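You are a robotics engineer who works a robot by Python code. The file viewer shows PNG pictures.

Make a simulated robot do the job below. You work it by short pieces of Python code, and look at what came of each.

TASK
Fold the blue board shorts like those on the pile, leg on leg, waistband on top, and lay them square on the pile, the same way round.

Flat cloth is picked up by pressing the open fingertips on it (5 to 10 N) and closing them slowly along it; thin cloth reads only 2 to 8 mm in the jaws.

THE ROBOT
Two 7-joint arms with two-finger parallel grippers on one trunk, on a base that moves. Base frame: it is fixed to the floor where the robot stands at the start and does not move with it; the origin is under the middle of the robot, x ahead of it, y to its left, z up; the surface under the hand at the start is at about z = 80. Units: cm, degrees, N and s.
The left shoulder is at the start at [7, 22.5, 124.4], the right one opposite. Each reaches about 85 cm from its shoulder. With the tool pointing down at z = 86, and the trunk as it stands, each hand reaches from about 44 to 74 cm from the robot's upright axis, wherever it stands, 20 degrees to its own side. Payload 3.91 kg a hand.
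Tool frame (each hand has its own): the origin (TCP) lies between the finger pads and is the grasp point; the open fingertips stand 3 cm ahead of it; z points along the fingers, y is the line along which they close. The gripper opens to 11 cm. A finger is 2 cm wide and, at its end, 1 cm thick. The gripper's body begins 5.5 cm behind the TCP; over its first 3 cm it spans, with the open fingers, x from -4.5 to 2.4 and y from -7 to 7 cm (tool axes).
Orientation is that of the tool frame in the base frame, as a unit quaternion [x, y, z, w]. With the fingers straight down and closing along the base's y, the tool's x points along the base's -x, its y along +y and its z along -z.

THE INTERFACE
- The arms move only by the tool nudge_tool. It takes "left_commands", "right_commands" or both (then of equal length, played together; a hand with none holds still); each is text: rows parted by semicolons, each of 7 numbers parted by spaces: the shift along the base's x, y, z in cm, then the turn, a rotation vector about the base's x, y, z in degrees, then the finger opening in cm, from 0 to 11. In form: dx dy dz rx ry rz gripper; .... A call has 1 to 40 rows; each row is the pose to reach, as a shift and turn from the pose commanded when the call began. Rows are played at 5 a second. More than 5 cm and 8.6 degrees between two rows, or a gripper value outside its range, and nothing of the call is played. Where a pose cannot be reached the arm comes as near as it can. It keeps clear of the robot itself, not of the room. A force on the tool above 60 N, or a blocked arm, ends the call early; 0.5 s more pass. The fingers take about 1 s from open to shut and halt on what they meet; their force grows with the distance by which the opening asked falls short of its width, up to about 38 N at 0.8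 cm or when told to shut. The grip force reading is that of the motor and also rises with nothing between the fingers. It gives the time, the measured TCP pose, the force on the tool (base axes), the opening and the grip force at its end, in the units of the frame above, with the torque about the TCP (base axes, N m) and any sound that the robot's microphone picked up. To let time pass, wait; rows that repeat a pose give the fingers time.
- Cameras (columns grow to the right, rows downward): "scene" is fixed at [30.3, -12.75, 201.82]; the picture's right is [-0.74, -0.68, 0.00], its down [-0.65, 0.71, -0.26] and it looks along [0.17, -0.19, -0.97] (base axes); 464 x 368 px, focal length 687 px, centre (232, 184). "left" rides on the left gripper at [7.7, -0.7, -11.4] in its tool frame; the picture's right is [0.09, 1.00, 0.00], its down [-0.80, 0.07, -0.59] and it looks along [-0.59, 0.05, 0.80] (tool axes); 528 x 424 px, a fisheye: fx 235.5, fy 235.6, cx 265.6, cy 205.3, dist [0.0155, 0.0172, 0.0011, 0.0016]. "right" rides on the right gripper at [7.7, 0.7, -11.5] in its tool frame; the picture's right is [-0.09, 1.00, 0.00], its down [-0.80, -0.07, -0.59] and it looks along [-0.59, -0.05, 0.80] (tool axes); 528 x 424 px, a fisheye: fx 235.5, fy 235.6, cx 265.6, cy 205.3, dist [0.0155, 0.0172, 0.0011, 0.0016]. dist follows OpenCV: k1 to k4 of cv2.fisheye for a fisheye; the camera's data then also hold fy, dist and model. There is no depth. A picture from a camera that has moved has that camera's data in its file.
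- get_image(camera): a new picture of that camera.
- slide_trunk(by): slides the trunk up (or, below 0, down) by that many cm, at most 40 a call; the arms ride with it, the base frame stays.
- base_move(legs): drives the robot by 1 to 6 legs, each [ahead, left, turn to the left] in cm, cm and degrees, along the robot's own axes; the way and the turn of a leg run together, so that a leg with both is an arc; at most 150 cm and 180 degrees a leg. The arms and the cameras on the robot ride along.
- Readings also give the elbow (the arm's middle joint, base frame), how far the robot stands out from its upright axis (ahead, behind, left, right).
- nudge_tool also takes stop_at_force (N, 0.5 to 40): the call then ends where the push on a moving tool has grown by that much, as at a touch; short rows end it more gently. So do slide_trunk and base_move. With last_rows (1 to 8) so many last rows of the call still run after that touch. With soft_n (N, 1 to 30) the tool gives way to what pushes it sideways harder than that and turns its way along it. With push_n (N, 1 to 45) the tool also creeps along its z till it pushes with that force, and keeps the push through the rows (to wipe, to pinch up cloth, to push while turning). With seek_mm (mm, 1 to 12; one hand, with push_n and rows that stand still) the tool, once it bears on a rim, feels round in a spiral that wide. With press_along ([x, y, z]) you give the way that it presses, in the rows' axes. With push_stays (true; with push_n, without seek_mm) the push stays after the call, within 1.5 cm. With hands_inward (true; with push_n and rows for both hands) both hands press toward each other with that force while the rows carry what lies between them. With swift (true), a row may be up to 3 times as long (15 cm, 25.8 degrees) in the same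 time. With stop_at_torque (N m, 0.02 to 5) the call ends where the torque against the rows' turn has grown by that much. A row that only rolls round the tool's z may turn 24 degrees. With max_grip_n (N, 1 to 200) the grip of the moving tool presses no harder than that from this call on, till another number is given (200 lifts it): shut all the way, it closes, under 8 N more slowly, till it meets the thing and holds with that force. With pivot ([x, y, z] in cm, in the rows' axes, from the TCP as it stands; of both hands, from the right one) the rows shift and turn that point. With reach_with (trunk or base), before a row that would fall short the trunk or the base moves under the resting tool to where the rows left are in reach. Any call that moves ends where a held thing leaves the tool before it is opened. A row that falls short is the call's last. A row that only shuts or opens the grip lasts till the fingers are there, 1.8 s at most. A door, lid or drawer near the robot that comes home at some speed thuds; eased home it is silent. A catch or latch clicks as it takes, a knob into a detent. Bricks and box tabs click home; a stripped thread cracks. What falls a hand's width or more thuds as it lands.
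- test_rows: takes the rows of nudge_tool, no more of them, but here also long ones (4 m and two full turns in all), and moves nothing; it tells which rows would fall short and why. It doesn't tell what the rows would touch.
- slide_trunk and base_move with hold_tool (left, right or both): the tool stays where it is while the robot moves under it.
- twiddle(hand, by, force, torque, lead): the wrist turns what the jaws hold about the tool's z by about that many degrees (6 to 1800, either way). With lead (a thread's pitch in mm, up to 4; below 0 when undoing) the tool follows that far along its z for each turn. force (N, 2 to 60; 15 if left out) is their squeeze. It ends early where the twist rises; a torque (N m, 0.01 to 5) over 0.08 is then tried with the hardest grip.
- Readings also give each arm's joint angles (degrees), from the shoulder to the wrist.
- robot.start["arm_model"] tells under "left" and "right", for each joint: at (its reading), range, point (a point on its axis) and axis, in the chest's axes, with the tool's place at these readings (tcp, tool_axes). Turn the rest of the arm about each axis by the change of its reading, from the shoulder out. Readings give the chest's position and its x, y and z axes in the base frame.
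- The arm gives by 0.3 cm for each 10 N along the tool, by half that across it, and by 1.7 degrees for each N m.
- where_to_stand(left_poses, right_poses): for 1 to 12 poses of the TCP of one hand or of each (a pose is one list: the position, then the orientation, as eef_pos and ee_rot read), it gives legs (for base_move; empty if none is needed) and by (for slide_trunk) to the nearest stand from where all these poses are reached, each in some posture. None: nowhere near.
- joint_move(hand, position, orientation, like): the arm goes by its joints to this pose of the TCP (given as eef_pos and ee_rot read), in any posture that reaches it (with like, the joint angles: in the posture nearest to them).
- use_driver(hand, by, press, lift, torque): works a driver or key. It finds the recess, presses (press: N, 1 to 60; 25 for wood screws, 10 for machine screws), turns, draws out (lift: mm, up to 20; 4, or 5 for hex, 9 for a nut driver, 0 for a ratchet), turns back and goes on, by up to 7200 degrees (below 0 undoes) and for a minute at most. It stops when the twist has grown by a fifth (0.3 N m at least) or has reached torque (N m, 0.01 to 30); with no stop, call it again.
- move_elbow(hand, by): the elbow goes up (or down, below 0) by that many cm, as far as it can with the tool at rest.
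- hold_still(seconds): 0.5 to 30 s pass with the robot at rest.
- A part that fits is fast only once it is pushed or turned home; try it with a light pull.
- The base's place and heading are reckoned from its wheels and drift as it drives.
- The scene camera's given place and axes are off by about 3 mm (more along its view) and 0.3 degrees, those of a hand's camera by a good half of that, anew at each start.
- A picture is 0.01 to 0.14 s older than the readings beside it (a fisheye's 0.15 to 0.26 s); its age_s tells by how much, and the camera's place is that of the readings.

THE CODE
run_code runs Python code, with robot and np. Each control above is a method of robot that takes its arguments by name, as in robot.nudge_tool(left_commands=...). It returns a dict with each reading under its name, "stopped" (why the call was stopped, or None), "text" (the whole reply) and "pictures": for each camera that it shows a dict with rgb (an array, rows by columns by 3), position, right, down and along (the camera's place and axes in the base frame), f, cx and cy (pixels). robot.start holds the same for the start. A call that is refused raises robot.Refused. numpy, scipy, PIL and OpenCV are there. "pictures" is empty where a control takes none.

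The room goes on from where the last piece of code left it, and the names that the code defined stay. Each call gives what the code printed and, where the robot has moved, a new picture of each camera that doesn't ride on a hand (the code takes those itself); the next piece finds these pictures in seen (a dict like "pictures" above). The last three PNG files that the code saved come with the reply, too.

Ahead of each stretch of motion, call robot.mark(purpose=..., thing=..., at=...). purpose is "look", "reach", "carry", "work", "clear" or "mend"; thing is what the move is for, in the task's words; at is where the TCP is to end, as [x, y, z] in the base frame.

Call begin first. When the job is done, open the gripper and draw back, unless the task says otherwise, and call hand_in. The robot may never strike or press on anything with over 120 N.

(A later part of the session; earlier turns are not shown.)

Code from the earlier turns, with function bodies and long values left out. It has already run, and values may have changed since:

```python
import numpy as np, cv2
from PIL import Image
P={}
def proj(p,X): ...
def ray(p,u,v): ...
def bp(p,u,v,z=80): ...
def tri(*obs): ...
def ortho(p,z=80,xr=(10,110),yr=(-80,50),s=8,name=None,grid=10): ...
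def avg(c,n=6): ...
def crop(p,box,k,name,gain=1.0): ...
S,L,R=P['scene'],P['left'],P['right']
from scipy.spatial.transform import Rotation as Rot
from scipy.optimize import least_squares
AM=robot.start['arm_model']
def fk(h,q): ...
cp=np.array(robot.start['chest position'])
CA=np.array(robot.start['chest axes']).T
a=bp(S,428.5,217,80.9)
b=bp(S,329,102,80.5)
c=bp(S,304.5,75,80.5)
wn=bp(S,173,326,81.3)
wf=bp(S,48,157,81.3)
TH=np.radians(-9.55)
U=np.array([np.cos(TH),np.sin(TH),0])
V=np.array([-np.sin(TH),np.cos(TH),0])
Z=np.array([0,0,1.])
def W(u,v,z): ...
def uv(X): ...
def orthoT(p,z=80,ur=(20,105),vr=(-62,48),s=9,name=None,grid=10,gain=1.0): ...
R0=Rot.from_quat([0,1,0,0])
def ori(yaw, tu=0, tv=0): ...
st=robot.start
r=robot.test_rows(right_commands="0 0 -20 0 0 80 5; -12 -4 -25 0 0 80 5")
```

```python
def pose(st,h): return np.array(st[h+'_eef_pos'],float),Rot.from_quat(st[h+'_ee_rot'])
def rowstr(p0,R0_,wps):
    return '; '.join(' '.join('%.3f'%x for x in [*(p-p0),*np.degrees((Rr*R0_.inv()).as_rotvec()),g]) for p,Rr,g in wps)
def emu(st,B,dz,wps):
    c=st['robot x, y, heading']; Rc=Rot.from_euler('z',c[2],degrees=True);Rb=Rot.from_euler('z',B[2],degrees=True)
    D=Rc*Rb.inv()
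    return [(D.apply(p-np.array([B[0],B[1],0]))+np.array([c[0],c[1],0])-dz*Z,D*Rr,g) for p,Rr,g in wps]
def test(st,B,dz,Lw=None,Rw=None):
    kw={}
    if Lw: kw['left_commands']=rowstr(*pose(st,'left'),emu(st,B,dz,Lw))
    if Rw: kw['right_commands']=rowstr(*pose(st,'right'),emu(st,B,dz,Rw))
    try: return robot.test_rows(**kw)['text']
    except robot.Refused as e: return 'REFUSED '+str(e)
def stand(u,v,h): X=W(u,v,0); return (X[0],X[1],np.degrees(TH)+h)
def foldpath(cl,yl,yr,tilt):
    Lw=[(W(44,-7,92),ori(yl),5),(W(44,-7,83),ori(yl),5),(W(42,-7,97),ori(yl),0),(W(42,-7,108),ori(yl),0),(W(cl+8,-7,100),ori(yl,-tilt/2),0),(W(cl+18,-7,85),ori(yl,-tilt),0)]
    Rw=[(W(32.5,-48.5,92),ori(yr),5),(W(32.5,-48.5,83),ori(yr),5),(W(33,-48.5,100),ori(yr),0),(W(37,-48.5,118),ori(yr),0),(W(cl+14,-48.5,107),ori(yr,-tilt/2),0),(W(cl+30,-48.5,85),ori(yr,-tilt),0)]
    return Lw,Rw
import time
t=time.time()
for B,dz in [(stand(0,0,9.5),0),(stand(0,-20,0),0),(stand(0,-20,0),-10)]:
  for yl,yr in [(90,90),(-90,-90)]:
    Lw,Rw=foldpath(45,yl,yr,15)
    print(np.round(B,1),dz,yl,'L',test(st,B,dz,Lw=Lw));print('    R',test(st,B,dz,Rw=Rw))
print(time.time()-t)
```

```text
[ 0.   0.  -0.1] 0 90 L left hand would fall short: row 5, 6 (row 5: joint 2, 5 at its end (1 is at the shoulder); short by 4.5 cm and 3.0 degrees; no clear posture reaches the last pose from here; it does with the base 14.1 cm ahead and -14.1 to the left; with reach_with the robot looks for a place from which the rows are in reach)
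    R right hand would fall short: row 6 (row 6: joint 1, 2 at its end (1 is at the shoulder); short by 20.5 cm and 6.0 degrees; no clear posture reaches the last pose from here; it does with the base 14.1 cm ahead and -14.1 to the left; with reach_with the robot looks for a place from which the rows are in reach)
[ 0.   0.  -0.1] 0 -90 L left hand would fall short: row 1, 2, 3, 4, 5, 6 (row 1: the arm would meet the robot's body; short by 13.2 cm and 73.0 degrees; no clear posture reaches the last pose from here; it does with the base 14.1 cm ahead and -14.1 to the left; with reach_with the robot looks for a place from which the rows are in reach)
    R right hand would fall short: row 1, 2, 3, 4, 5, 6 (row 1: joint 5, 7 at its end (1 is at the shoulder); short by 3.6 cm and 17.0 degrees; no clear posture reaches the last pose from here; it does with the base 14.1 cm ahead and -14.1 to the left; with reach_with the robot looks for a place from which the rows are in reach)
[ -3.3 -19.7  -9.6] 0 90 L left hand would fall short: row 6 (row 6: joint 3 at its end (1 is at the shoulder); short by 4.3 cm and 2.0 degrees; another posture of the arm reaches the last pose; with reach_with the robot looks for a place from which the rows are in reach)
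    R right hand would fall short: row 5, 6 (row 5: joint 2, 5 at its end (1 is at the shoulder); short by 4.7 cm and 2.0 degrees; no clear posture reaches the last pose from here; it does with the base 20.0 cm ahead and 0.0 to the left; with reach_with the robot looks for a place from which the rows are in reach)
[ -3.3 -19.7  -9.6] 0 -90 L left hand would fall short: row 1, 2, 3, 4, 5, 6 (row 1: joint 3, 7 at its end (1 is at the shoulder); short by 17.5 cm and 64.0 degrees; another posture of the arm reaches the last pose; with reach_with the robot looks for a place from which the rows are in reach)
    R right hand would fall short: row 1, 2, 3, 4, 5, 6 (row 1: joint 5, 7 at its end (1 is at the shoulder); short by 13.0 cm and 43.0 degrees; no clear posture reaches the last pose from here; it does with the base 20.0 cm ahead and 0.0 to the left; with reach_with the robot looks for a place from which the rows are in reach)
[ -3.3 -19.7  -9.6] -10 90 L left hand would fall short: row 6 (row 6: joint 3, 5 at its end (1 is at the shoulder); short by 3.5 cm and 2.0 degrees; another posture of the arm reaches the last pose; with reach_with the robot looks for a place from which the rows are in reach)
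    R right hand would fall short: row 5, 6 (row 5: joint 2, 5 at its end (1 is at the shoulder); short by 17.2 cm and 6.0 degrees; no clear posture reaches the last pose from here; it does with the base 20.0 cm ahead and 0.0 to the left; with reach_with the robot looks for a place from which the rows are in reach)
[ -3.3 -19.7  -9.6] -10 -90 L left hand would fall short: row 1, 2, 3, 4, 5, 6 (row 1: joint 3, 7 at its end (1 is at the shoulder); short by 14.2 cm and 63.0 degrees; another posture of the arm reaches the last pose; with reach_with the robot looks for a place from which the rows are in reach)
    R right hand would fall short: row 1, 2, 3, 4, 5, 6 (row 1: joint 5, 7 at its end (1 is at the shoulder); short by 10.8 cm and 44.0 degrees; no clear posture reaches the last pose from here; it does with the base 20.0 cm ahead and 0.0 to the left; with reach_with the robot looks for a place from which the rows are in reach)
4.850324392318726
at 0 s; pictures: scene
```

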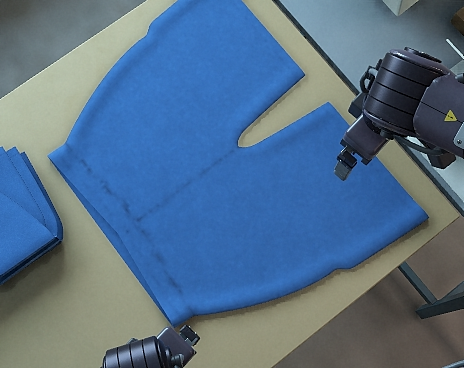

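```python
def rotm(a,t):
    K=np.array([[0,-a[2],a[1]],[a[2],0,-a[0]],[-a[1],a[0],0]]);return np.eye(3)+np.sin(t)*K+(1-np.cos(t))*K@K
MM={h:dict(ax=np.array([np.array(a)/np.linalg.norm(a) for a in AM[h]['axis']])@CA.T,pt=np.array(AM[h]['point'])@CA.T+cp,at=np.array(AM[h]['at']),rg=np.array(AM[h]['range']),tcp=CA@np.array(AM[h]['tcp'])+cp,R=CA@np.array(AM[h]['tool_axes']).T) for h in AM}
def fkj(h,q):
    m=MM[h];Rr=np.eye(3);t=np.zeros(3);pts=np.zeros((7,3));axs=np.zeros((7,3))
    for i in range(7):
        p=m['pt'][i];pts[i]=Rr@p+t;axs[i]=Rr@m['ax'][i]
        Q=rotm(m['ax'][i],np.radians(q[i]-m['at'][i]));t=t+Rr@(p-Q@p);Rr=Rr@Q
    P_=Rr@m['tcp']+t
    return P_,Rr@m['R'],pts,axs
def ik(h,p,Rr,q0,it=40,cen=0.0):
    m=MM[h];q=np.array(q0,float);Rt=Rr.as_matrix();lo=m['rg'][:,0]+3;hi=m['rg'][:,1]-3
    for k in range(it):
        P_,Rm,pts,axs=fkj(h,q)
        e=np.r_[p-P_,20*Rot.from_matrix(Rt@Rm.T).as_rotvec()]
        if np.linalg.norm(e)<0.03 and k>3: break
        J=np.r_[np.cross(axs,P_-pts).T,20*axs.T]
        act=np.ones(7,bool)
        for _ in range(3):
            Ja=J*act; dq=np.degrees(Ja.T@np.linalg.solve(Ja@Ja.T+2*np.eye(6),e))
            b=((q<=lo)&(dq<0))|((q>=hi)&(dq>0))
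            if not (b&act).any(): break
            act&=~b
        dq*=min(1,20/max(1e-9,np.abs(dq).max()))
        q=np.clip(q+dq,lo,hi)
    P_,Rm,pts,axs=fkj(h,q)
    e=np.r_[p-P_,20*Rot.from_matrix(Rt@Rm.T).as_rotvec()]
    return q,np.linalg.norm(e),pts
rng=np.random.default_rng(0)
def iks(h,p,Rr,n=25):
    out=[]
    for i in range(n):
        q0=rng.uniform(MM[h]['rg'][:,0],MM[h]['rg'][:,1]); q,e,pts=ik(h,p,Rr,q0)
        if e<0.3: out.append((q,pts[3]))
    return out
def toRobot(B,dz,p,Rr):
    D=Rot.from_euler('z',-B[2],degrees=True); return D.apply(p-np.array([B[0],B[1],0]))-dz*Z,D*Rr
for q in [[0,0,0,2,0,0,0],[90,0,0,2,0,0,0],[0,0,0,90,0,0,0],[0,0,0,90,0,45,0],[0,90,0,90,0,0,0]]:
    P_,Rm,pts,axs=fkj('right',q);print(q,P_,pts[3],pts[5],Rm.T.round(1).tolist())
B=stand(0,-20,0)
for name,h,p,Rr in [('Rg','right',W(32.5,-48.5,83),ori(90)),('Rtop','right',W(37,-48.5,118),ori(90)),('Rend','right',W(66,-48.5,85),ori(90)),('Lg','left',W(44,-7,83),ori(90)),('Lend','left',W(62,-7,85),ori(90))]:
    print(name)
    for q,el in sorted(iks(h,*toRobot(B,0,p,Rr)),key=lambda a:a[1][2]): print('  ',q.round(),el.round())
```

```text
[0, 0, 0, 2, 0, 0, 0] [  8.9  -22.51  39.42] [  9.   -22.5   94.45] [  8.24 -22.5   58.41] [[-1.0, 0.0, -0.0], [0.0, 1.0, -0.0], [0.0, -0.0, -1.0]]
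[90, 0, 0, 2, 0, 0, 0] [ 92.02 -22.51 126.35] [ 36.99 -22.5  126.44] [ 73.03 -22.5  125.69] [[0.0, 0.0, -1.0], [0.0, 1.0, 0.0], [1.0, -0.0, 0.0]]
[0, 0, 0, 90, 0, 0, 0] [ 63.99 -22.5   92.44] [  9.   -22.5   94.45] [ 44.99 -22.49  92.44] [[-0.0, -0.0, -1.0], [-0.0, 1.0, 0.0], [1.0, 0.0, -0.0]]
[0, 0, 0, 90, 0, 45, 0] [ 58.43 -22.5  105.87] [  9.   -22.5   94.45] [ 44.99 -22.49  92.44] [[0.7, -0.0, -0.7], [-0.0, 1.0, -0.0], [0.7, 0.0, 0.7]]
[0, 90, 0, 90, 0, 0, 0] [ 64.   -54.51 124.44] [  9.   -52.5  124.44] [ 45.   -54.51 124.43] [[-0.0, -1.0, -0.0], [-0.0, 0.0, -1.0], [1.0, -0.0, -0.0]]
Rg
   [ -16.  -16.   24.  124.  -31. -104.  -88.] [  1. -15.  96.]
   [ -15.   27.  -16.  120.   71. -111. -136.] [  2. -35.  98.]
   [ -14.   28.  -17.  120.   74. -112. -137.] [  2. -36.  98.]
   [  84.   70. -116.  121.  -63.  -18.   47.] [ 19. -50. 122.]
   [ 106.   62. -144.  123.  -52.  -14.   52.] [ 22. -49. 127.]
   [-63. 130.  19. 124. -39.  -9.  58.] [ 25. -45. 132.]
   [-63. 130.  19. 124. -39.  -9.  58.] [ 25. -45. 132.]
   [-63. 130.  19. 124. -39.  -9.  58.] [ 25. -45. 132.]
   [-59. 144.   7. 124. -25.  -6.  65.] [ 29. -40. 135.]
Rtop
   [ -9. 131.  33. 122. -81.  44.  52.] [ 12. -45. 144.]
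   [ -9. 131.  33. 122. -81.  44.  52.] [ 12. -45. 144.]
   [ -4. 137.  25. 124. -72.  47.  54.] [ 10. -42. 147.]
   [ -3. 137.  24. 124. -71.  47.  54.] [ 10. -42. 147.]
   [ -2. 140.  21. 124. -68.  48.  55.] [ 10. -41. 148.]
   [  1. 144.  17. 125. -61.  50.  57.] [  9. -40. 149.]
Rend
   [ 47.   5.   5.  44.  -8. -91. -89.] [ 30. -25. 105.]
   [ 51.   9.   5.  36. -38. -87. -62.] [ 31. -27. 108.]
   [  54.   -1.    4.   32.   45.  -85. -137.] [ 33. -22. 109.]
   [ 54.  10.   2.  31. -46. -84. -54.] [ 32. -28. 109.]
   [ 71.  12. -23.   5. -60. -60. -37.] [ 35. -28. 116.]
   [  80.    5. -142.   14.  -59.   47.   27.] [ 36. -24. 118.]
   [ 83.   4. 144.  20.  56.  45. 138.] [ 36. -26. 119.]
   [ 83.   4. 144.  20.  56.  45. 138.] [ 36. -26. 119.]
   [ 83.   4. 144.  20.  56.  45. 138.] [ 36. -26. 119.]
   [ 83.   4. 144.  20.  56.  45. 138.] [ 36. -26. 119.]
   [ 83.   4. 144.  20.  56.  45. 138.] [ 36. -26. 119.]
   [ 83.   4. 144.  20.  56.  45. 138.] [ 36. -26. 119.]
   [  84.    8. -144.   23.  -54.   45.   33.] [ 37. -26. 120.]
   [  84.    8. -144.   24.  -54.   45.   33.] [ 37. -26. 120.]
Lg
   [   4.    4.  -21.  103.   19. -106.   93.] [11. 24. 95.]
   [   6.  -19.   10.   98.  -63. -112.  143.] [12. 13. 96.]
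   [   6.  -19.   10.   97.  -64. -112.  143.] [12. 13. 96.]
   [   6.  -19.   11.   97.  -64. -112.  143.] [12. 13. 96.]
   [  15.   14.  -40.   97.   64. -112.   66.] [16. 28. 96.]
   [  66.   35.  -87.   94.  -81.  -20. -123.] [ 31.  38. 114.]
   [  99.   24. -132.  100.  -51.    2. -107.] [ 35.  33. 127.]
   [ 101.   22. -135.  100.  -48.    3. -105.] [ 35.  33. 128.]
   [ 103.   21. -138.  100.  -46.    5. -104.] [ 35.  32. 129.]
Lend
   [ 37.  -6.  -8.  59.   3. -97.  97.] [ 27.  19. 102.]
   [ 37.  -6.  -7.  59.  -4. -97. 103.] [ 27.  19. 102.]
   [ 37.  -6.  -6.  59.  -7. -97. 106.] [ 27.  19. 102.]
   [ 38.  -6. -12.  58.  20. -96.  84.] [ 27.  19. 102.]
   [ 38.  -7. -12.  57.  22. -96.  82.] [ 27.  19. 102.]
   [ 38.  -7. -12.  57.  23. -96.  81.] [ 27.  19. 102.]
   [ 38.  -7. -12.  57.  24. -96.  80.] [ 27.  19. 102.]
   [ 39.  -7. -13.  56.  29. -96.  76.] [ 27.  18. 103.]
   [ 41.  -5.  -1.  54. -38. -96. 132.] [ 28.  20. 103.]
   [ 43. -10. -15.  49.  52. -94.  55.] [ 29.  17. 104.]
   [ 48. -13. -10.  40.  67. -89.  39.] [ 30.  15. 106.]
   [ 49. -14.  -8.  38.  70. -87.  36.] [ 30.  15. 107.]
   [ 52.  -0.  -7.  36. -72. -84. 167.] [ 32.  22. 108.]
   [  89.    5. -129.   45.  -59.   26. -132.] [ 37.  23. 123.]
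   [  90.    5. -131.   46.  -58.   27. -131.] [ 37.  23. 123.]
   [  95.    2. -144.   51.  -46.   35. -119.] [ 37.  23. 125.]
at 0 s; pictures: none, as the robot has not moved
```

```python
def feas(h,B,dz,p,yaw,leans):
    ok=[]
    for tu in leans:
        pp,Rr=toRobot(B,dz,p,ori(yaw,tu))
        j7=(-yaw if h=='right' else yaw)
        q,e,pts=ik(h,pp,Rr,[25,5,0,80,0,-95,j7],it=30)
        if e<0.25: ok.append(tu)
    return ok
t=time.time()
for ub,vb,hd,dz in [(0,0,9.5,0),(2,-10,9.5,0),(2,-15,9.5,0),(2,-10,15,0),(2,-15,15,5),(-10,-20,9.5,0),(-15,-20,9.5,0),(8,-20,9.5,0),(8,-12,9.5,0)]:
    B=stand(ub,vb,hd);print((ub,vb,hd,dz))
    Ls=[-30,-20,-10,0,10,20,30,40,50,60]
    o=[]
    for nm,h,p in [('Rg','right',W(32.5,-48.5,83)),('R28','right',W(30,-48.5,111)),('R33','right',W(32,-48.5,116)),('Rap','right',W(45,-48.5,111)),('Re68','right',W(68,-48.5,86)),('Re73','right',W(73,-48.5,86)),('Re78','right',W(78,-48.5,86)),('Lg','left',W(44,-7,83)),('Lup','left',W(35,-7,102)),('Le56','left',W(56,-7,86)),('Le61','left',W(61,-7,86)),('Le66','left',W(66,-7,86))]:
        k=feas(h,B,dz,p,90,Ls);o.append('%s %s'%(nm,(k[0],k[-1]) if k else '-'))
    print('   ',' | '.join(o))
print(time.time()-t)
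```

```text
(0, 0, 9.5, 0)
    Rg (-10, 60) | R28 - | R33 - | Rap (60, 60) | Re68 (10, 60) | Re73 (20, 60) | Re78 (40, 60) | Lg (0, 60) | Lup (40, 60) | Le56 (20, 60) | Le61 (30, 60) | Le66 (40, 60)
(2, -10, 9.5, 0)
    Rg (-10, 60) | R28 - | R33 - | Rap - | Re68 (-10, 60) | Re73 (0, 60) | Re78 (20, 60) | Lg (-10, 60) | Lup (40, 50) | Le56 (0, 60) | Le61 (0, 60) | Le66 (10, 60)
(2, -15, 9.5, 0)
    Rg (-10, 60) | R28 - | R33 - | Rap - | Re68 (-20, 60) | Re73 (0, 60) | Re78 (10, 60) | Lg (-10, 60) | Lup - | Le56 (-20, 60) | Le61 (-10, 60) | Le66 (0, 60)
(2, -10, 15, 0)
    Rg (-10, 60) | R28 - | R33 - | Rap - | Re68 (-20, 60) | Re73 (0, 60) | Re78 (10, 60) | Lg (-10, 60) | Lup (40, 60) | Le56 (10, 60) | Le61 (10, 60) | Le66 (20, 60)
(2, -15, 15, 5)
    Rg (-20, 60) | R28 - | R33 - | Rap - | Re68 (-10, 60) | Re73 (0, 60) | Re78 (10, 60) | Lg (-20, 60) | Lup (20, 60) | Le56 (-10, 60) | Le61 (10, 60) | Le66 (20, 60)
(-10, -20, 9.5, 0)
    Rg (0, 60) | R28 - | R33 - | Rap (40, 60) | Re68 (20, 60) | Re73 (40, 60) | Re78 - | Lg (-30, 60) | Lup (30, 60) | Le56 (10, 60) | Le61 (20, 60) | Le66 (40, 60)
(-15, -20, 9.5, 0)
    Rg (0, 60) | R28 - | R33 - | Rap (40, 60) | Re68 (40, 60) | Re73 - | Re78 - | Lg (-10, 60) | Lup (20, 60) | Le56 (20, 60) | Le61 (40, 60) | Le66 -
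(8, -20, 9.5, 0)
    Rg (-10, 30) | R28 - | R33 - | Rap - | Re68 (-30, 60) | Re73 (-20, 60) | Re78 (-10, 60) | Lg (0, 60) | Lup - | Le56 (0, 60) | Le61 (-30, 60) | Le66 (-20, 60)
(8, -12, 9.5, 0)
    Rg (-10, 60) | R28 - | R33 - | Rap - | Re68 (-30, 60) | Re73 (-20, 60) | Re78 (0, 60) | Lg (0, 60) | Lup - | Le56 (-10, 60) | Le61 (-10, 60) | Le66 (-10, 60)
5.919821739196777
at 0 s; pictures: none, as the robot has not moved
```

```python
def ikm(h,p,Rr,q0,w=0.02):
    m=MM[h];Rt=Rr.as_matrix();lo=m['rg'][:,0]+1;hi=m['rg'][:,1]-1
    def f(q):
        P_,Rm,pts,axs=fkj(h,q)
        mg=np.maximum(0,20-np.minimum(q-lo,hi-q))
        return np.r_[p-P_,20*Rot.from_matrix(Rt@Rm.T).as_rotvec(),w*mg,0.001*(q-q0)]
    def jac(q):
        P_,Rm,pts,axs=fkj(h,q)
        J=-np.r_[np.cross(axs,P_-pts).T,20*axs.T]*np.pi/180
        d=np.where(q-lo<20,-w,0)+np.where(hi-q<20,w,0)
        return np.r_[J,np.diag(d),0.001*np.eye(7)]
    q0=np.clip(np.array(q0,float),lo+.1,hi-.1)
    s=least_squares(f,q0,jac,bounds=(lo,hi),max_nfev=40)
    return s.x,np.linalg.norm(s.fun[:6]),fkj(h,s.x)[2]
def follow(h,B,dz,wps,q0,verbose=True):
    q=np.array(q0,float);es=[]
    for p,Rr,g in wps:
        q,e,pts=ikm(h,*toRobot(B,dz,p,Rr),q);es.append(round(e,1))
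        if verbose: print('   ',uv(p).round(),q.round(),'e',round(e,2),'elb',pts[3].round())
    return es
def fp(cl,tilt,yl=90,yr=90):
    Lw=[(W(44,-7,83),ori(yl),5),(W(40,-7,93),ori(yl),0),(W(36,-7,103),ori(yl),0),(W(cl,-7,101),ori(yl),0),(W(cl+10,-7,97),ori(yl,-tilt/2),0),(W(cl+18,-7,86),ori(yl,-tilt),0)]
    Rw=[(W(32.5,-48.5,83),ori(yr),5),(W(32,-48.5,100),ori(yr),0),(W(32,-48.5,114),ori(yr),0),(W(cl,-48.5,112),ori(yr),0),(W(cl+18,-48.5,104),ori(yr,-tilt/2),0),(W(cl+30,-48.5,86),ori(yr,-tilt),0)]
    return Lw,Rw
for ub,vb,hd,dz in [(2,-22,12,0),(2,-22,12,-12)]:
    B=stand(ub,vb,hd);Lw,Rw=fp(42,10);print(ub,vb,hd,dz)
    follow('left',B,dz,Lw,[99,24,-132,100,-51,2,-107]);print()
    follow('right',B,dz,Rw,[100,62,-135,123,-52,-14,52]);print()
    follow('right',B,dz,Rw,[-50,130,10,124,-39,-9,58])
```

```text
2 -22 12 0
    [44. -7. 83.] [  95.   14. -126.   93.  -55.    3. -113.] e 0.0 elb [ 36.  28. 126.]
    [40. -7. 93.] [ 107.   22. -120.  111.  -63.    7. -105.] e 0.0 elb [ 35.  32. 132.]
    [ 36.  -7. 103.] [ 126.   26. -117.  125.  -63.   21.  -96.] e 0.0 elb [ 30.  34. 140.]
    [ 42.  -7. 101.] [ 122.   20. -121.  111.  -61.   22. -104.] e 0.0 elb [ 32.  31. 139.]
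    [52. -7. 97.] [ 111.    6. -126.   78.  -63.   32. -120.] e 0.0 elb [ 35.  24. 134.]
    [60. -7. 86.] [  85.  -18. -146.   24.  -63.   51. -139.] e 0.87 elb [ 35.  12. 120.]

    [ 32. -48.  83.] [  87.   89. -126.  132.  -58.  -25.   47.] e 0.01 elb [  9. -52. 123.]
    [ 32. -48. 100.] [ 35. 102. -35. 143. -83.  11.  58.] e 2.71 elb [  5. -52. 130.]
    [ 32. -48. 114.] [ 31. 126.  -2. 143. -83.  48.  57.] e 2.0 elb [ -0. -47. 140.]
    [ 42. -48. 112.] [  7. 131.   3. 131. -68.  37.  59.] e 0.01 elb [  6. -45. 144.]
    [ 60. -48. 104.] [-47. 138.  29.  85. -68.  36.  43.] e 0.02 elb [ 25. -42. 139.]
    [ 72. -48.  86.] [-65. 146.  14.  73. -25.  34.  60.] e 8.33 elb [ 31. -39. 133.]

    [ 32. -48.  83.] [-46.  96.   4. 132. -53. -23.  49.] e 0.01 elb [ 11. -52. 125.]
    [ 32. -48. 100.] [ 34. 102. -35. 143. -83.  11.  58.] e 2.71 elb [  5. -52. 130.]
    [ 32. -48. 114.] [ 31. 126.  -2. 143. -83.  48.  57.] e 2.0 elb [ -0. -47. 140.]
    [ 42. -48. 112.] [  7. 131.   3. 131. -68.  37.  59.] e 0.01 elb [  6. -45. 144.]
    [ 60. -48. 104.] [-47. 138.  29.  85. -68.  36.  43.] e 0.02 elb [ 25. -42. 139.]
    [ 72. -48.  86.] [-65. 146.  14.  73. -25.  34.  60.] e 8.33 elb [ 31. -39. 133.]
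2 -22 12 -12
    [44. -7. 83.] [ 112.   18. -122.  104.  -61.   14. -108.] e 0.0 elb [ 34.  30. 134.]
    [40. -7. 93.] [ 129.   22. -119.  116.  -63.   26. -101.] e 0.0 elb [ 30.  32. 141.]
    [ 36.  -7. 103.] [ 148.   26. -117.  122.  -63.   44.  -98.] e 0.0 elb [ 23.  34. 147.]
    [ 42.  -7. 101.] [ 142.   19. -123.  110.  -61.   42. -104.] e 0.0 elb [ 26.  31. 147.]
    [52. -7. 97.] [ 128.    4. -129.   80.  -65.   48. -121.] e 0.0 elb [ 31.  23. 142.]
    [60. -7. 86.] [ 102.  -16. -146.   36.  -68.   60. -139.] e 0.23 elb [ 35.  13. 129.]

    [ 32. -48.  83.] [ 76.  97. -86. 143. -83.  -5.  57.] e 1.06 elb [  5. -53. 125.]
    [ 32. -48. 100.] [ 29. 122.  -4. 143. -83.  43.  57.] e 2.51 elb [  1. -48. 139.]
    [ 32. -48. 114.] [ 35. 146.   7. 134. -83.  68.  46.] e 0.87 elb [ -6. -39. 146.]
    [ 42. -48. 112.] [ 13. 145.   9. 120. -76.  58.  47.] e 0.03 elb [  3. -40. 149.]
    [ 60. -48. 104.] [-36. 146.  26.  78. -80.  49.  33.] e 0.07 elb [ 23. -39. 144.]
    [ 72. -48.  86.] [-65. 146.  30.  60. -55.  42.  41.] e 4.69 elb [ 31. -38. 134.]

    [ 32. -48.  83.] [ 76.  97. -86. 143. -83.  -5.  57.] e 1.06 elb [  5. -53. 125.]
    [ 32. -48. 100.] [ 29. 122.  -4. 143. -83.  43.  57.] e 2.51 elb [  1. -48. 139.]
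    [ 32. -48. 114.] [ 35. 146.   7. 134. -83.  68.  46.] e 0.87 elb [ -6. -39. 146.]
    [ 42. -48. 112.] [ 13. 145.   9. 120. -76.  58.  47.] e 0.03 elb [  3. -40. 149.]
    [ 60. -48. 104.] [-36. 146.  26.  78. -80.  49.  33.] e 0.07 elb [ 23. -39. 144.]
    [ 72. -48.  86.] [-65. 146.  30.  60. -55.  42.  41.] e 4.69 elb [ 31. -38. 134.]
at 0 s; pictures: none, as the robot has not moved
```

```python
def two(h,B1,B2,dz1,dz2,w1,w2,q0):
    q=np.array(q0,float)
    for B,dz,w in [(B1,dz1,w1),(B2,dz2,w2)]:
        for p,Rr,g in w:
            q,e,pts=ikm(h,*toRobot(B,dz,p,Rr),q)
            print('   ',uv(p).round(),q.round(),'e',round(e,2),'elb',pts[3].round())
for fam,dz,la in [('up',0,0),('up',-8,0),('down',0,45),('down',8,35)]:
    ub=-17;stp=22;hd=9.5;vb=-22;cl=46
    B1=stand(ub,vb,hd);B2=stand(ub+stp,vb,hd);print(fam,dz)
    y=90
    L1=[(W(44,-7,83),ori(y),5),(W(40,-7,92),ori(y,la/2),0),(W(34,-7,100),ori(y,la),0)]
    L2=[(W(34+stp,-7,100),ori(y,la),0),(W(cl+15,-7,93),ori(y,la/3),0),(W(cl+18,-7,86),ori(y,0),0)]
    R1=[(W(32.5,-48.5,83),ori(y),5),(W(32,-48.5,98),ori(y,la/2),0),(W(30,-48.5,111),ori(y,la),0)]
    R2=[(W(30+stp,-48.5,111),ori(y,la),0),(W(cl+22,-48.5,100),ori(y,la/3),0),(W(cl+30,-48.5,86),ori(y,0),0)]
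    two('left',B1,B2,dz,dz,L1,L2,[99,24,-132,100,-51,2,-107] if fam=='up' else [25,5,0,80,0,-95,90]);print()
    two('right',B1,B2,dz,dz,R1,R2,[95,20,-130,90,-52,0,52] if fam=='up' else [25,5,0,80,0,-95,-90])
```

```text
up 0
    [44. -7. 83.] [  81.  -14. -139.   22.  -58.   38. -139.] e 0.14 elb [ 35.  14. 118.]
    [40. -7. 92.] [ 100.    2. -126.   60.  -63.   26. -129.] e 0.0 elb [ 37.  22. 128.]
    [ 34.  -7. 100.] [ 116.   12. -125.   85.  -63.   27. -118.] e 0.0 elb [ 34.  27. 136.]
    [ 56.  -7. 100.] [ 116.   12. -125.   85.  -63.   27. -118.] e 0.0 elb [ 34.  27. 136.]
    [61. -7. 93.] [ 102.    4. -126.   65.  -62.   26. -127.] e 0.0 elb [ 37.  23. 130.]
    [64. -7. 86.] [  89.   -4. -126.   41.  -63.   25. -137.] e 0.01 elb [ 37.  19. 123.]

    [ 32. -48.  83.] [  95.   59. -126.   96.  -58.   -1.   46.] e 0.0 elb [ 24. -47. 125.]
    [ 32. -48.  98.] [ 123.   63. -132.  108.  -75.   10.   50.] e 0.01 elb [ 20. -49. 131.]
    [ 30. -48. 111.] [ 153.   58. -144.  112.  -83.   28.   51.] e 0.03 elb [ 16. -47. 139.]
    [ 52. -48. 111.] [ 153.   58. -144.  112.  -83.   28.   51.] e 0.03 elb [ 16. -47. 139.]
    [ 68. -48. 100.] [ 114.   40. -132.   69.  -72.   26.   36.] e 0.01 elb [ 30. -41. 133.]
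    [ 76. -49.  86.] [  82.   15. -146.   17.  -54.   50.   34.] e 0.41 elb [ 36. -29. 119.]
up -8
    [44. -7. 83.] [  93.   -8. -129.   36.  -66.   33. -140.] e 0.03 elb [ 37.  17. 125.]
    [40. -7. 92.] [ 111.    3. -128.   65.  -65.   34. -127.] e 0.0 elb [ 35.  22. 134.]
    [ 34.  -7. 100.] [ 127.   10. -127.   85.  -64.   38. -118.] e 0.0 elb [ 31.  26. 141.]
    [ 56.  -7. 100.] [ 127.   10. -127.   85.  -64.   39. -118.] e 0.0 elb [ 31.  26. 141.]
    [61. -7. 93.] [ 113.    4. -128.   69.  -64.   34. -125.] e 0.0 elb [ 35.  23. 135.]
    [64. -7. 86.] [ 101.   -1. -128.   52.  -65.   31. -133.] e 0.0 elb [ 37.  20. 129.]

    [ 32. -48.  83.] [ 109.   62. -128.  103.  -67.    4.   48.] e 0.0 elb [ 22. -48. 128.]
    [ 32. -48.  98.] [ 139.   61. -136.  109.  -81.   20.   50.] e 0.02 elb [ 19. -48. 135.]
    [ 30. -48. 111.] [ 162.   50. -146.  109.  -83.   38.   50.] e 2.14 elb [ 15. -45. 143.]
    [ 52. -48. 111.] [ 162.   50. -146.  109.  -83.   38.   50.] e 2.14 elb [ 15. -45. 143.]
    [ 68. -48. 100.] [ 124.   36. -137.   68.  -78.   34.   33.] e 0.02 elb [ 29. -39. 137.]
    [ 76. -49.  86.] [  92.   16. -143.   22.  -66.   48.   25.] e 0.12 elb [ 36. -30. 124.]
down 0
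    [44. -7. 83.] [ 55.  -7. -16.  27. -52. -78. 147.] e 0.0 elb [ 32.  18. 109.]
    [40. -7. 92.] [ 28.  -5. -11.  84. -58. -90. 151.] e 0.0 elb [23. 20. 99.]
    [ 34.  -7. 100.] [ 16.  14. -25. 118. -40. -81. 151.] e 0.0 elb [17. 29. 97.]
    [ 56.  -7. 100.] [ 16.  14. -25. 118. -40. -81. 151.] e 0.0 elb [17. 29. 97.]
    [61. -7. 93.] [  26.   -5.  -22.   88.   10. -100.   94.] e 0.01 elb [22. 19. 98.]
    [64. -7. 86.] [ 38. -11. -12.  58.  -8. -97. 105.] e 0.01 elb [ 27.  16. 102.]

    [ 32. -48.  83.] [   4.    1.   17.  101.    0. -105.  -98.] e 0.01 elb [ 11. -24.  95.]
    [ 32. -48.  98.] [   2.   -2.   19.  128.    4. -107. -104.] e 0.02 elb [ 10. -22.  95.]
    [ 30. -48. 111.] [   3.   45.   -4.  143.   79. -114. -127.] e 0.31 elb [ 10. -44. 103.]
    [ 52. -48. 111.] [   3.   45.   -4.  143.   79. -114. -127.] e 0.31 elb [ 10. -44. 103.]
    [ 68. -48. 100.] [  30.    8.   13.   94.    6. -110. -101.] e 0.02 elb [ 23. -27. 100.]
    [ 76. -49.  86.] [ 50.  11.   9.  38.   4. -90. -98.] e 0.0 elb [ 31. -29. 107.]
down 8
    [44. -7. 83.] [ 52. -13. -13.  18.  -7. -70. 105.] e 0.07 elb [ 31.  15. 108.]
    [40. -7. 92.] [ 24.  -2. -19.  77. -24. -83. 124.] e 0.0 elb [21. 21. 98.]
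    [ 34.  -7. 100.] [ 11.  11. -26. 109. -20. -80. 131.] e 0.0 elb [14. 27. 96.]
    [ 56.  -7. 100.] [ 11.  11. -26. 109. -20. -80. 131.] e 0.0 elb [14. 27. 96.]
    [61. -7. 93.] [ 28.  -5. -12.  73. -46. -90. 140.] e 0.0 elb [23. 19. 99.]
    [64. -7. 86.] [ 51.  -6. -23.  27. -50. -71. 148.] e 0.0 elb [ 31.  19. 107.]

    [ 32. -48.  83.] [  2.   1.  18.  90.  -2. -92. -97.] e 0.0 elb [ 10. -23.  95.]
    [ 32. -48.  98.] [  -3.   -2.   18.  120.    9.  -98. -107.] e 0.01 elb [  7. -22.  94.]
    [ 30. -48. 111.] [  -4.   -2.   17.  140.   18. -102. -114.] e 0.02 elb [  7. -22.  94.]
    [ 52. -48. 111.] [  -4.   -0.   16.  140.   21. -102. -115.] e 0.02 elb [  7. -23.  94.]
    [ 68. -48. 100.] [  25.    6.   14.   87.    5. -101. -100.] e 0.01 elb [ 21. -26.  98.]
    [ 76. -49.  86.] [ 59.  13.   8.  11.  -0. -70. -95.] e 0.36 elb [ 33. -29. 111.]
at 0 s; pictures: none, as the robot has not moved
```

```python
B1=stand(-14,-22,9.55);print(B1)
st=robot.start
cur=st['robot x, y, heading']
ready={'left':(W(41,-7,101),ori(90,30),5),'right':(W(24,-48.5,94),ori(90,15),5)}
QT={}
for h in ready:
    p,Rr,g=emu(st,B1,0,[ready[h]])[0]
    q,e,pts=ikm(h,*toRobot(cur,0,p,Rr),[15,10,0,110,0,-95,90 if h=='left' else -90]);QT[h]=(p,Rr,q)
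    print(h,p,uv(p),q.round(),e,pts[3])
    q0=np.array(st[h+'_joint angles'])
    for s in np.linspace(0,1,9):
        P_,Rm,pts,axs=fkj(h,q0+(q-q0)*s);print('   ',P_.round(),'z',Rm[:,2].round(1),'elb',pts[3].round(),'wr',pts[5].round())
```

```text
(np.float64(-17.455957995334416), np.float64(-19.37239093310685), np.float64(0.0))
left [ 56.5    5.47 101.  ] [ 54.81  14.77 101.  ] [ 23.  -2. -23. 105.   1. -98. 104.] 0.004889462800209828 [20.45 20.74 97.62]
    [ 36.  -4. 107.] z [ 0. -0. -1.] elb [ 23.  19. 150.] wr [ 36.  -4. 126.]
    [ 29. -17. 106.] z [-0.1 -0.4 -0.9] elb [ 29.  19. 145.] wr [ 31. -10. 123.]
    [ 23. -27. 111.] z [-0.2 -0.7 -0.7] elb [ 34.  19. 138.] wr [ 26. -13. 124.]
    [ 22. -33. 121.] z [-0.1 -0.9 -0.3] elb [ 36.  19. 131.] wr [ 24. -15. 127.]
    [ 28. -33. 132.] z [ 0.1 -1.   0. ] elb [ 37.  19. 123.] wr [ 26. -14. 131.]
    [ 40. -28. 136.] z [ 0.5 -0.8  0.1] elb [ 35.  19. 115.] wr [ 30. -11. 133.]
    [ 53. -18. 131.] z [ 0.8 -0.6 -0.1] elb [ 32.  20. 108.] wr [ 37.  -7. 132.]
    [ 59.  -6. 118.] z [ 0.8 -0.3 -0.5] elb [ 27.  20. 102.] wr [ 44.  -0. 127.]
    [ 57.   6. 101.] z [ 0.5 -0.1 -0.9] elb [20. 21. 98.] wr [ 47.   7. 117.]
right [ 32.78 -32.59  94.  ] [ 37.73 -26.7   94.  ] [ -21.   -2.   16.  141.   18. -106. -112.] 0.021962667695871376 [ -1.9  -21.79  95.74]
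    [ 36. -48. 110.] z [ 0. -0. -1.] elb [  7. -47. 142.] wr [ 36. -48. 129.]
    [ 43. -42. 103.] z [ 0.3  0.1 -1. ] elb [  8. -51. 134.] wr [ 38. -44. 121.]
    [ 49. -35. 101.] z [ 0.5  0.2 -0.8] elb [  9. -52. 126.] wr [ 39. -39. 117.]
    [ 53. -30. 102.] z [ 0.8  0.2 -0.6] elb [  9. -52. 118.] wr [ 38. -34. 114.]
    [ 54. -29. 105.] z [ 0.9  0.1 -0.4] elb [  7. -49. 110.] wr [ 38. -31. 113.]
    [ 53. -32. 106.] z [ 0.9 -0.1 -0.4] elb [  5. -44. 104.] wr [ 36. -29. 113.]
    [ 49. -35. 103.] z [ 0.8 -0.3 -0.6] elb [  3. -38.  99.] wr [ 34. -29. 114.]
    [ 41. -36.  98.] z [ 0.5 -0.3 -0.8] elb [  0. -30.  96.] wr [ 32. -30. 113.]
    [ 33. -32.  94.] z [ 0.3 -0.  -1. ] elb [ -2. -22.  96.] wr [ 28. -32. 112.]
at 0 s; pictures: none, as the robot has not moved
```

```python
def show(r,keys=('eef_pos','wrist_force','width','gripper_force','joint angles','elbow')):
    print('t',r.get('time'),'stopped',r.get('stopped'),'base',r.get('robot x, y, heading'),'trunk',r.get('trunk travel left (down, up)'))
    for h in ('left','right'):
        if h+'_eef_pos' in r: print(' ',h,'uv',uv(np.array(r[h+'_eef_pos'])),*[(k,r.get(h+'_'+k)) for k in keys])
p,Rr,q=QT['left']
robot.mark(purpose='reach',thing='blue board shorts, near waistband corner',at=[float(x) for x in p])
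try:
    st=robot.joint_move(hand='left',position=[float(x) for x in p],orientation=[float(x) for x in Rr.as_quat()],like=[float(x) for x in q]);print(st['text'])
except robot.Refused as e: print('refused',e)
```

```text
time: 6.3
left_eef_pos: [56.61, 5.28, 101.06]
left_ee_rot: [-0.621, 0.74, -0.198, 0.167]
left_wrist_force: [0.1, 1.2, 0.5]
left_torque: [-0.12, 0.12, -0.1]
left_width: 10.98
left_gripper_force: 0.1
left_joint angles: [25.2, 3.7, -32.3, 107.2, 31.1, -99.4, 83.5]
left_elbow: [21.3, 23.4, 98.0]
right_eef_pos: [37.17, -49.09, 108.92]
right_ee_rot: [-0.001, 1.0, -0.002, -0.001]
right_wrist_force: [0.4, 1.7, -0.2]
right_torque: [-0.32, -0.01, -0.06]
right_width: 10.98
right_gripper_force: 0.1
right_joint angles: [7.0, 125.5, -13.3, 110.6, -71.7, 30.2, 109.3]
right_elbow: [6.8, -47.2, 141.6]
trunk travel left (down, up): [-73.9, 20.1]
robot x, y, heading: [-0.24, -0.1, -0.1]
stands out: [64.0, 26.0, 29.0, 56.0]
chest position: [1.32, -1.16, 124.52]
chest axes: [[0.9999, 0.0001, -0.0106], [0.0, 1.0, 0.0094], [0.0106, -0.0093, 0.9999]]
at 6 s; pictures: scene
```

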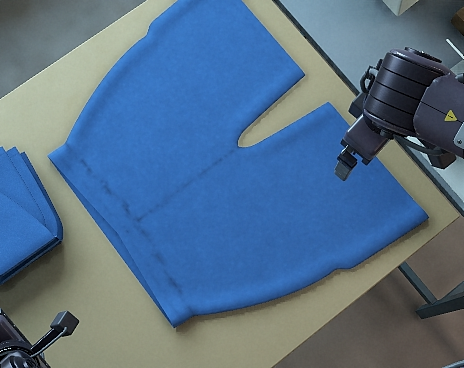

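```python
L1=avg('left');S1=avg('scene')
crop(L1,(0,0,528,424),2,'a.png')
p,Rr,q=QT['right']
robot.mark(purpose='reach',thing='blue board shorts, near hem corner',at=[float(x) for x in p])
try:
    st=robot.joint_move(hand='right',position=[float(x) for x in p],orientation=[float(x) for x in Rr.as_quat()],like=[float(x) for x in q]);show(st);print(st['stands out'])
except robot.Refused as e: print('refused',e)
R1=avg('right');crop(R1,(0,0,528,424),2,'b.png')
orthoT(L1,85,ur=(55,105),vr=(-15,45),s=15,name='c.png',grid=5);
```

```text
t 12.2 stopped None base [-0.24, -0.1, -0.1] trunk [-73.9, 20.1]
  left uv [ 54.93  14.63 101.03] ('eef_pos', [56.6, 5.31, 101.03]) ('wrist_force', [-0.2, -0.1, -1.8]) ('width', 10.98) ('gripper_force', 0.1) ('joint angles', [25.3, 3.5, -32.3, 106.9, 30.3, -99.4, 84.2]) ('elbow', [21.4, 23.3, 98.0])
  right uv [ 37.71 -26.69  94.03] ('eef_pos', [32.76, -32.58, 94.03]) ('wrist_force', [-1.4, 0.6, 0.5]) ('width', 10.98) ('gripper_force', 0.0) ('joint angles', [-23.7, -4.6, 16.1, 144.7, 15.1, -105.6, -110.6]) ('elbow', [-3.3, -20.6, 96.2])
[64.0, 26.0, 29.0, 42.0]
at 12 s; pictures: scene, a.png, b.png, c.png
```

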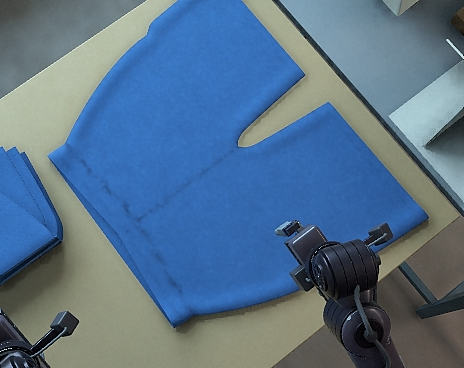

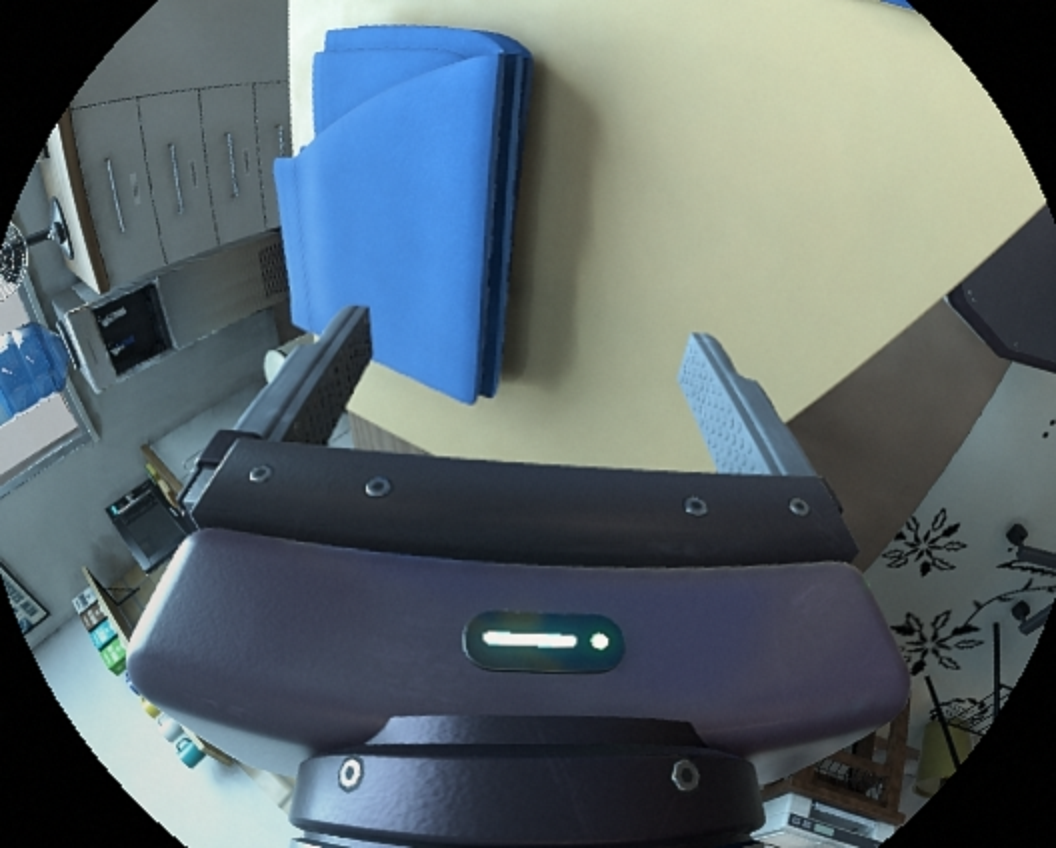

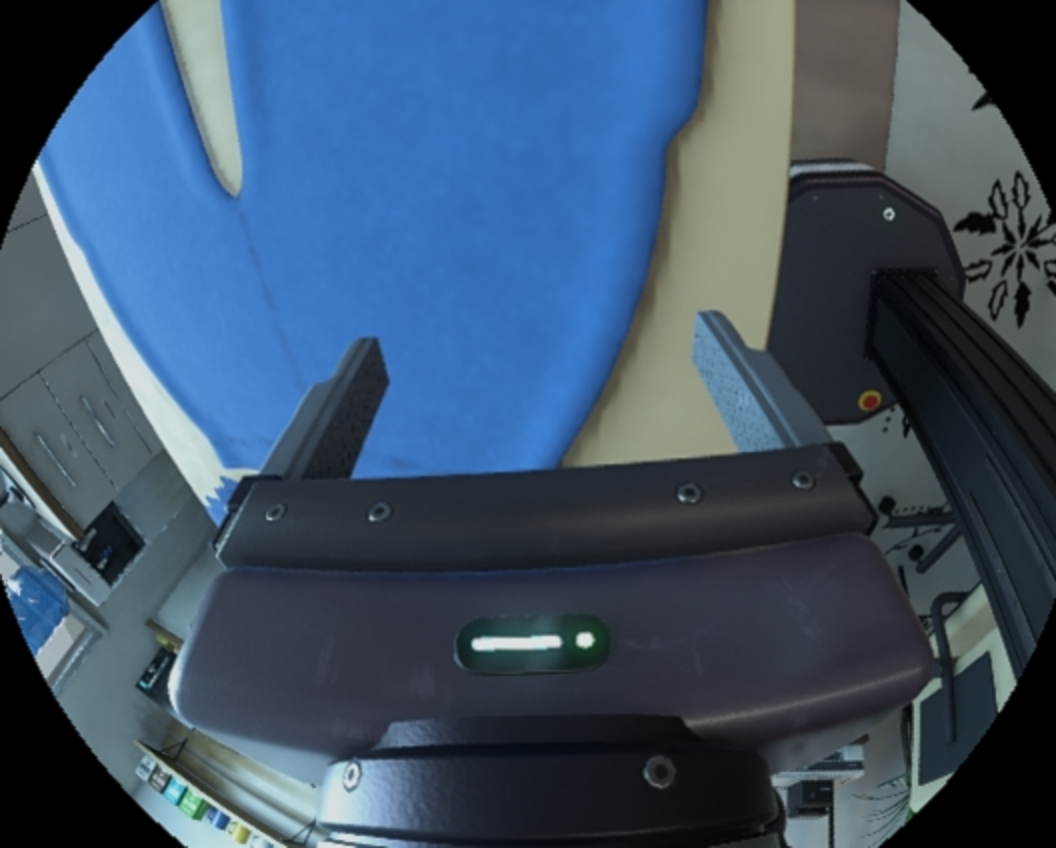

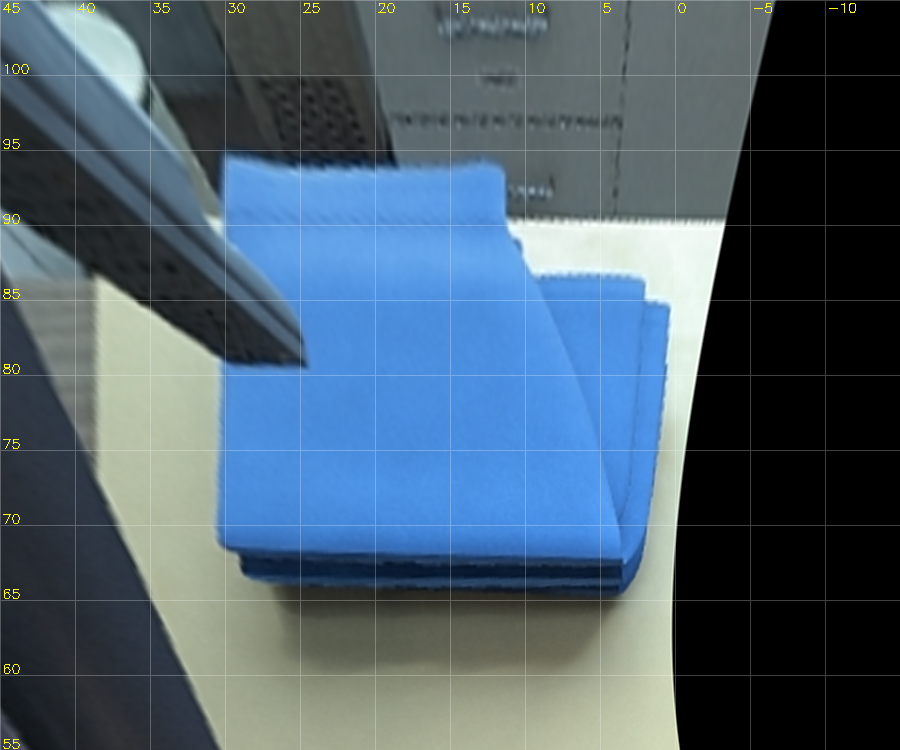

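```python
crop(L1,(120,0,290,215),5,'a.png',1.1)
for z in (15,25,35):
    print(z,'mast',[bp(R1,u/2,v/2,z).round(1) for u,v in [(872,272),(868,355),(937,270)]],'base',[bp(R1,u/2,v/2,z).round(1) for u,v in [(885,175),(942,212),(965,280),(810,172)]])
# mast edges cut with planes y=const
for u,v in [(900,410),(1000,650),(1050,500),(960,380)]:
    d=ray(R1,u/2,v/2);print([ (R1['position']+d*(y-R1['position'][1])/d[1]).round(1) for y in (-8,0,8)])
crop(S1,(0,130,80,300),7,'b.png',1.2)
crop(R,(420,205,510,300),10,'c.png',1.2)
```

```text
15 mast [array([-9.4, -4.2, 15. ]), array([-10.4,  14.9,  15. ]), array([-24.3,  -4.3,  15. ])] base [array([-11.5, -23.3,  15. ]), array([-24.1, -16.2,  15. ]), array([-31.5,  -2. ,  15. ]), array([  3.4, -24.3,  15. ])]
25 mast [array([-5.3, -8.1, 25. ]), array([-6.2,  8.8, 25. ]), array([-18.5,  -8.2,  25. ])] base [array([ -7.1, -25.1,  25. ]), array([-18.3, -18.8,  25. ]), array([-24.9,  -6.2,  25. ]), array([  6.1, -26. ,  25. ])]
35 mast [array([ -1.1, -12. ,  35. ]), array([-1.9,  2.7, 35. ]), array([-12.7, -12.1,  35. ])] base [array([ -2.7, -26.9,  35. ]), array([-12.5, -21.4,  35. ]), array([-18.3, -10.4,  35. ]), array([  8.8, -27.7,  35. ])]
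[array([ 5.6, -8. , 64.2]), array([-0. ,  0. , 53.9]), array([-5.7,  8. , 43.6])]
[array([ 5.8, -8. , 91.5]), array([ 0.2,  0. , 88.1]), array([-5.3,  8. , 84.8])]
[array([-5.6, -8. , 78.4]), array([-14. ,   0. ,  71.8]), array([-22.5,   8. ,  65.1])]
[array([-4.6, -8. , 59.2]), array([-12.8,   0. ,  47.6]), array([-21. ,   8. ,  36.1])]
at 12 s; pictures: a.png, b.png, c.png
```

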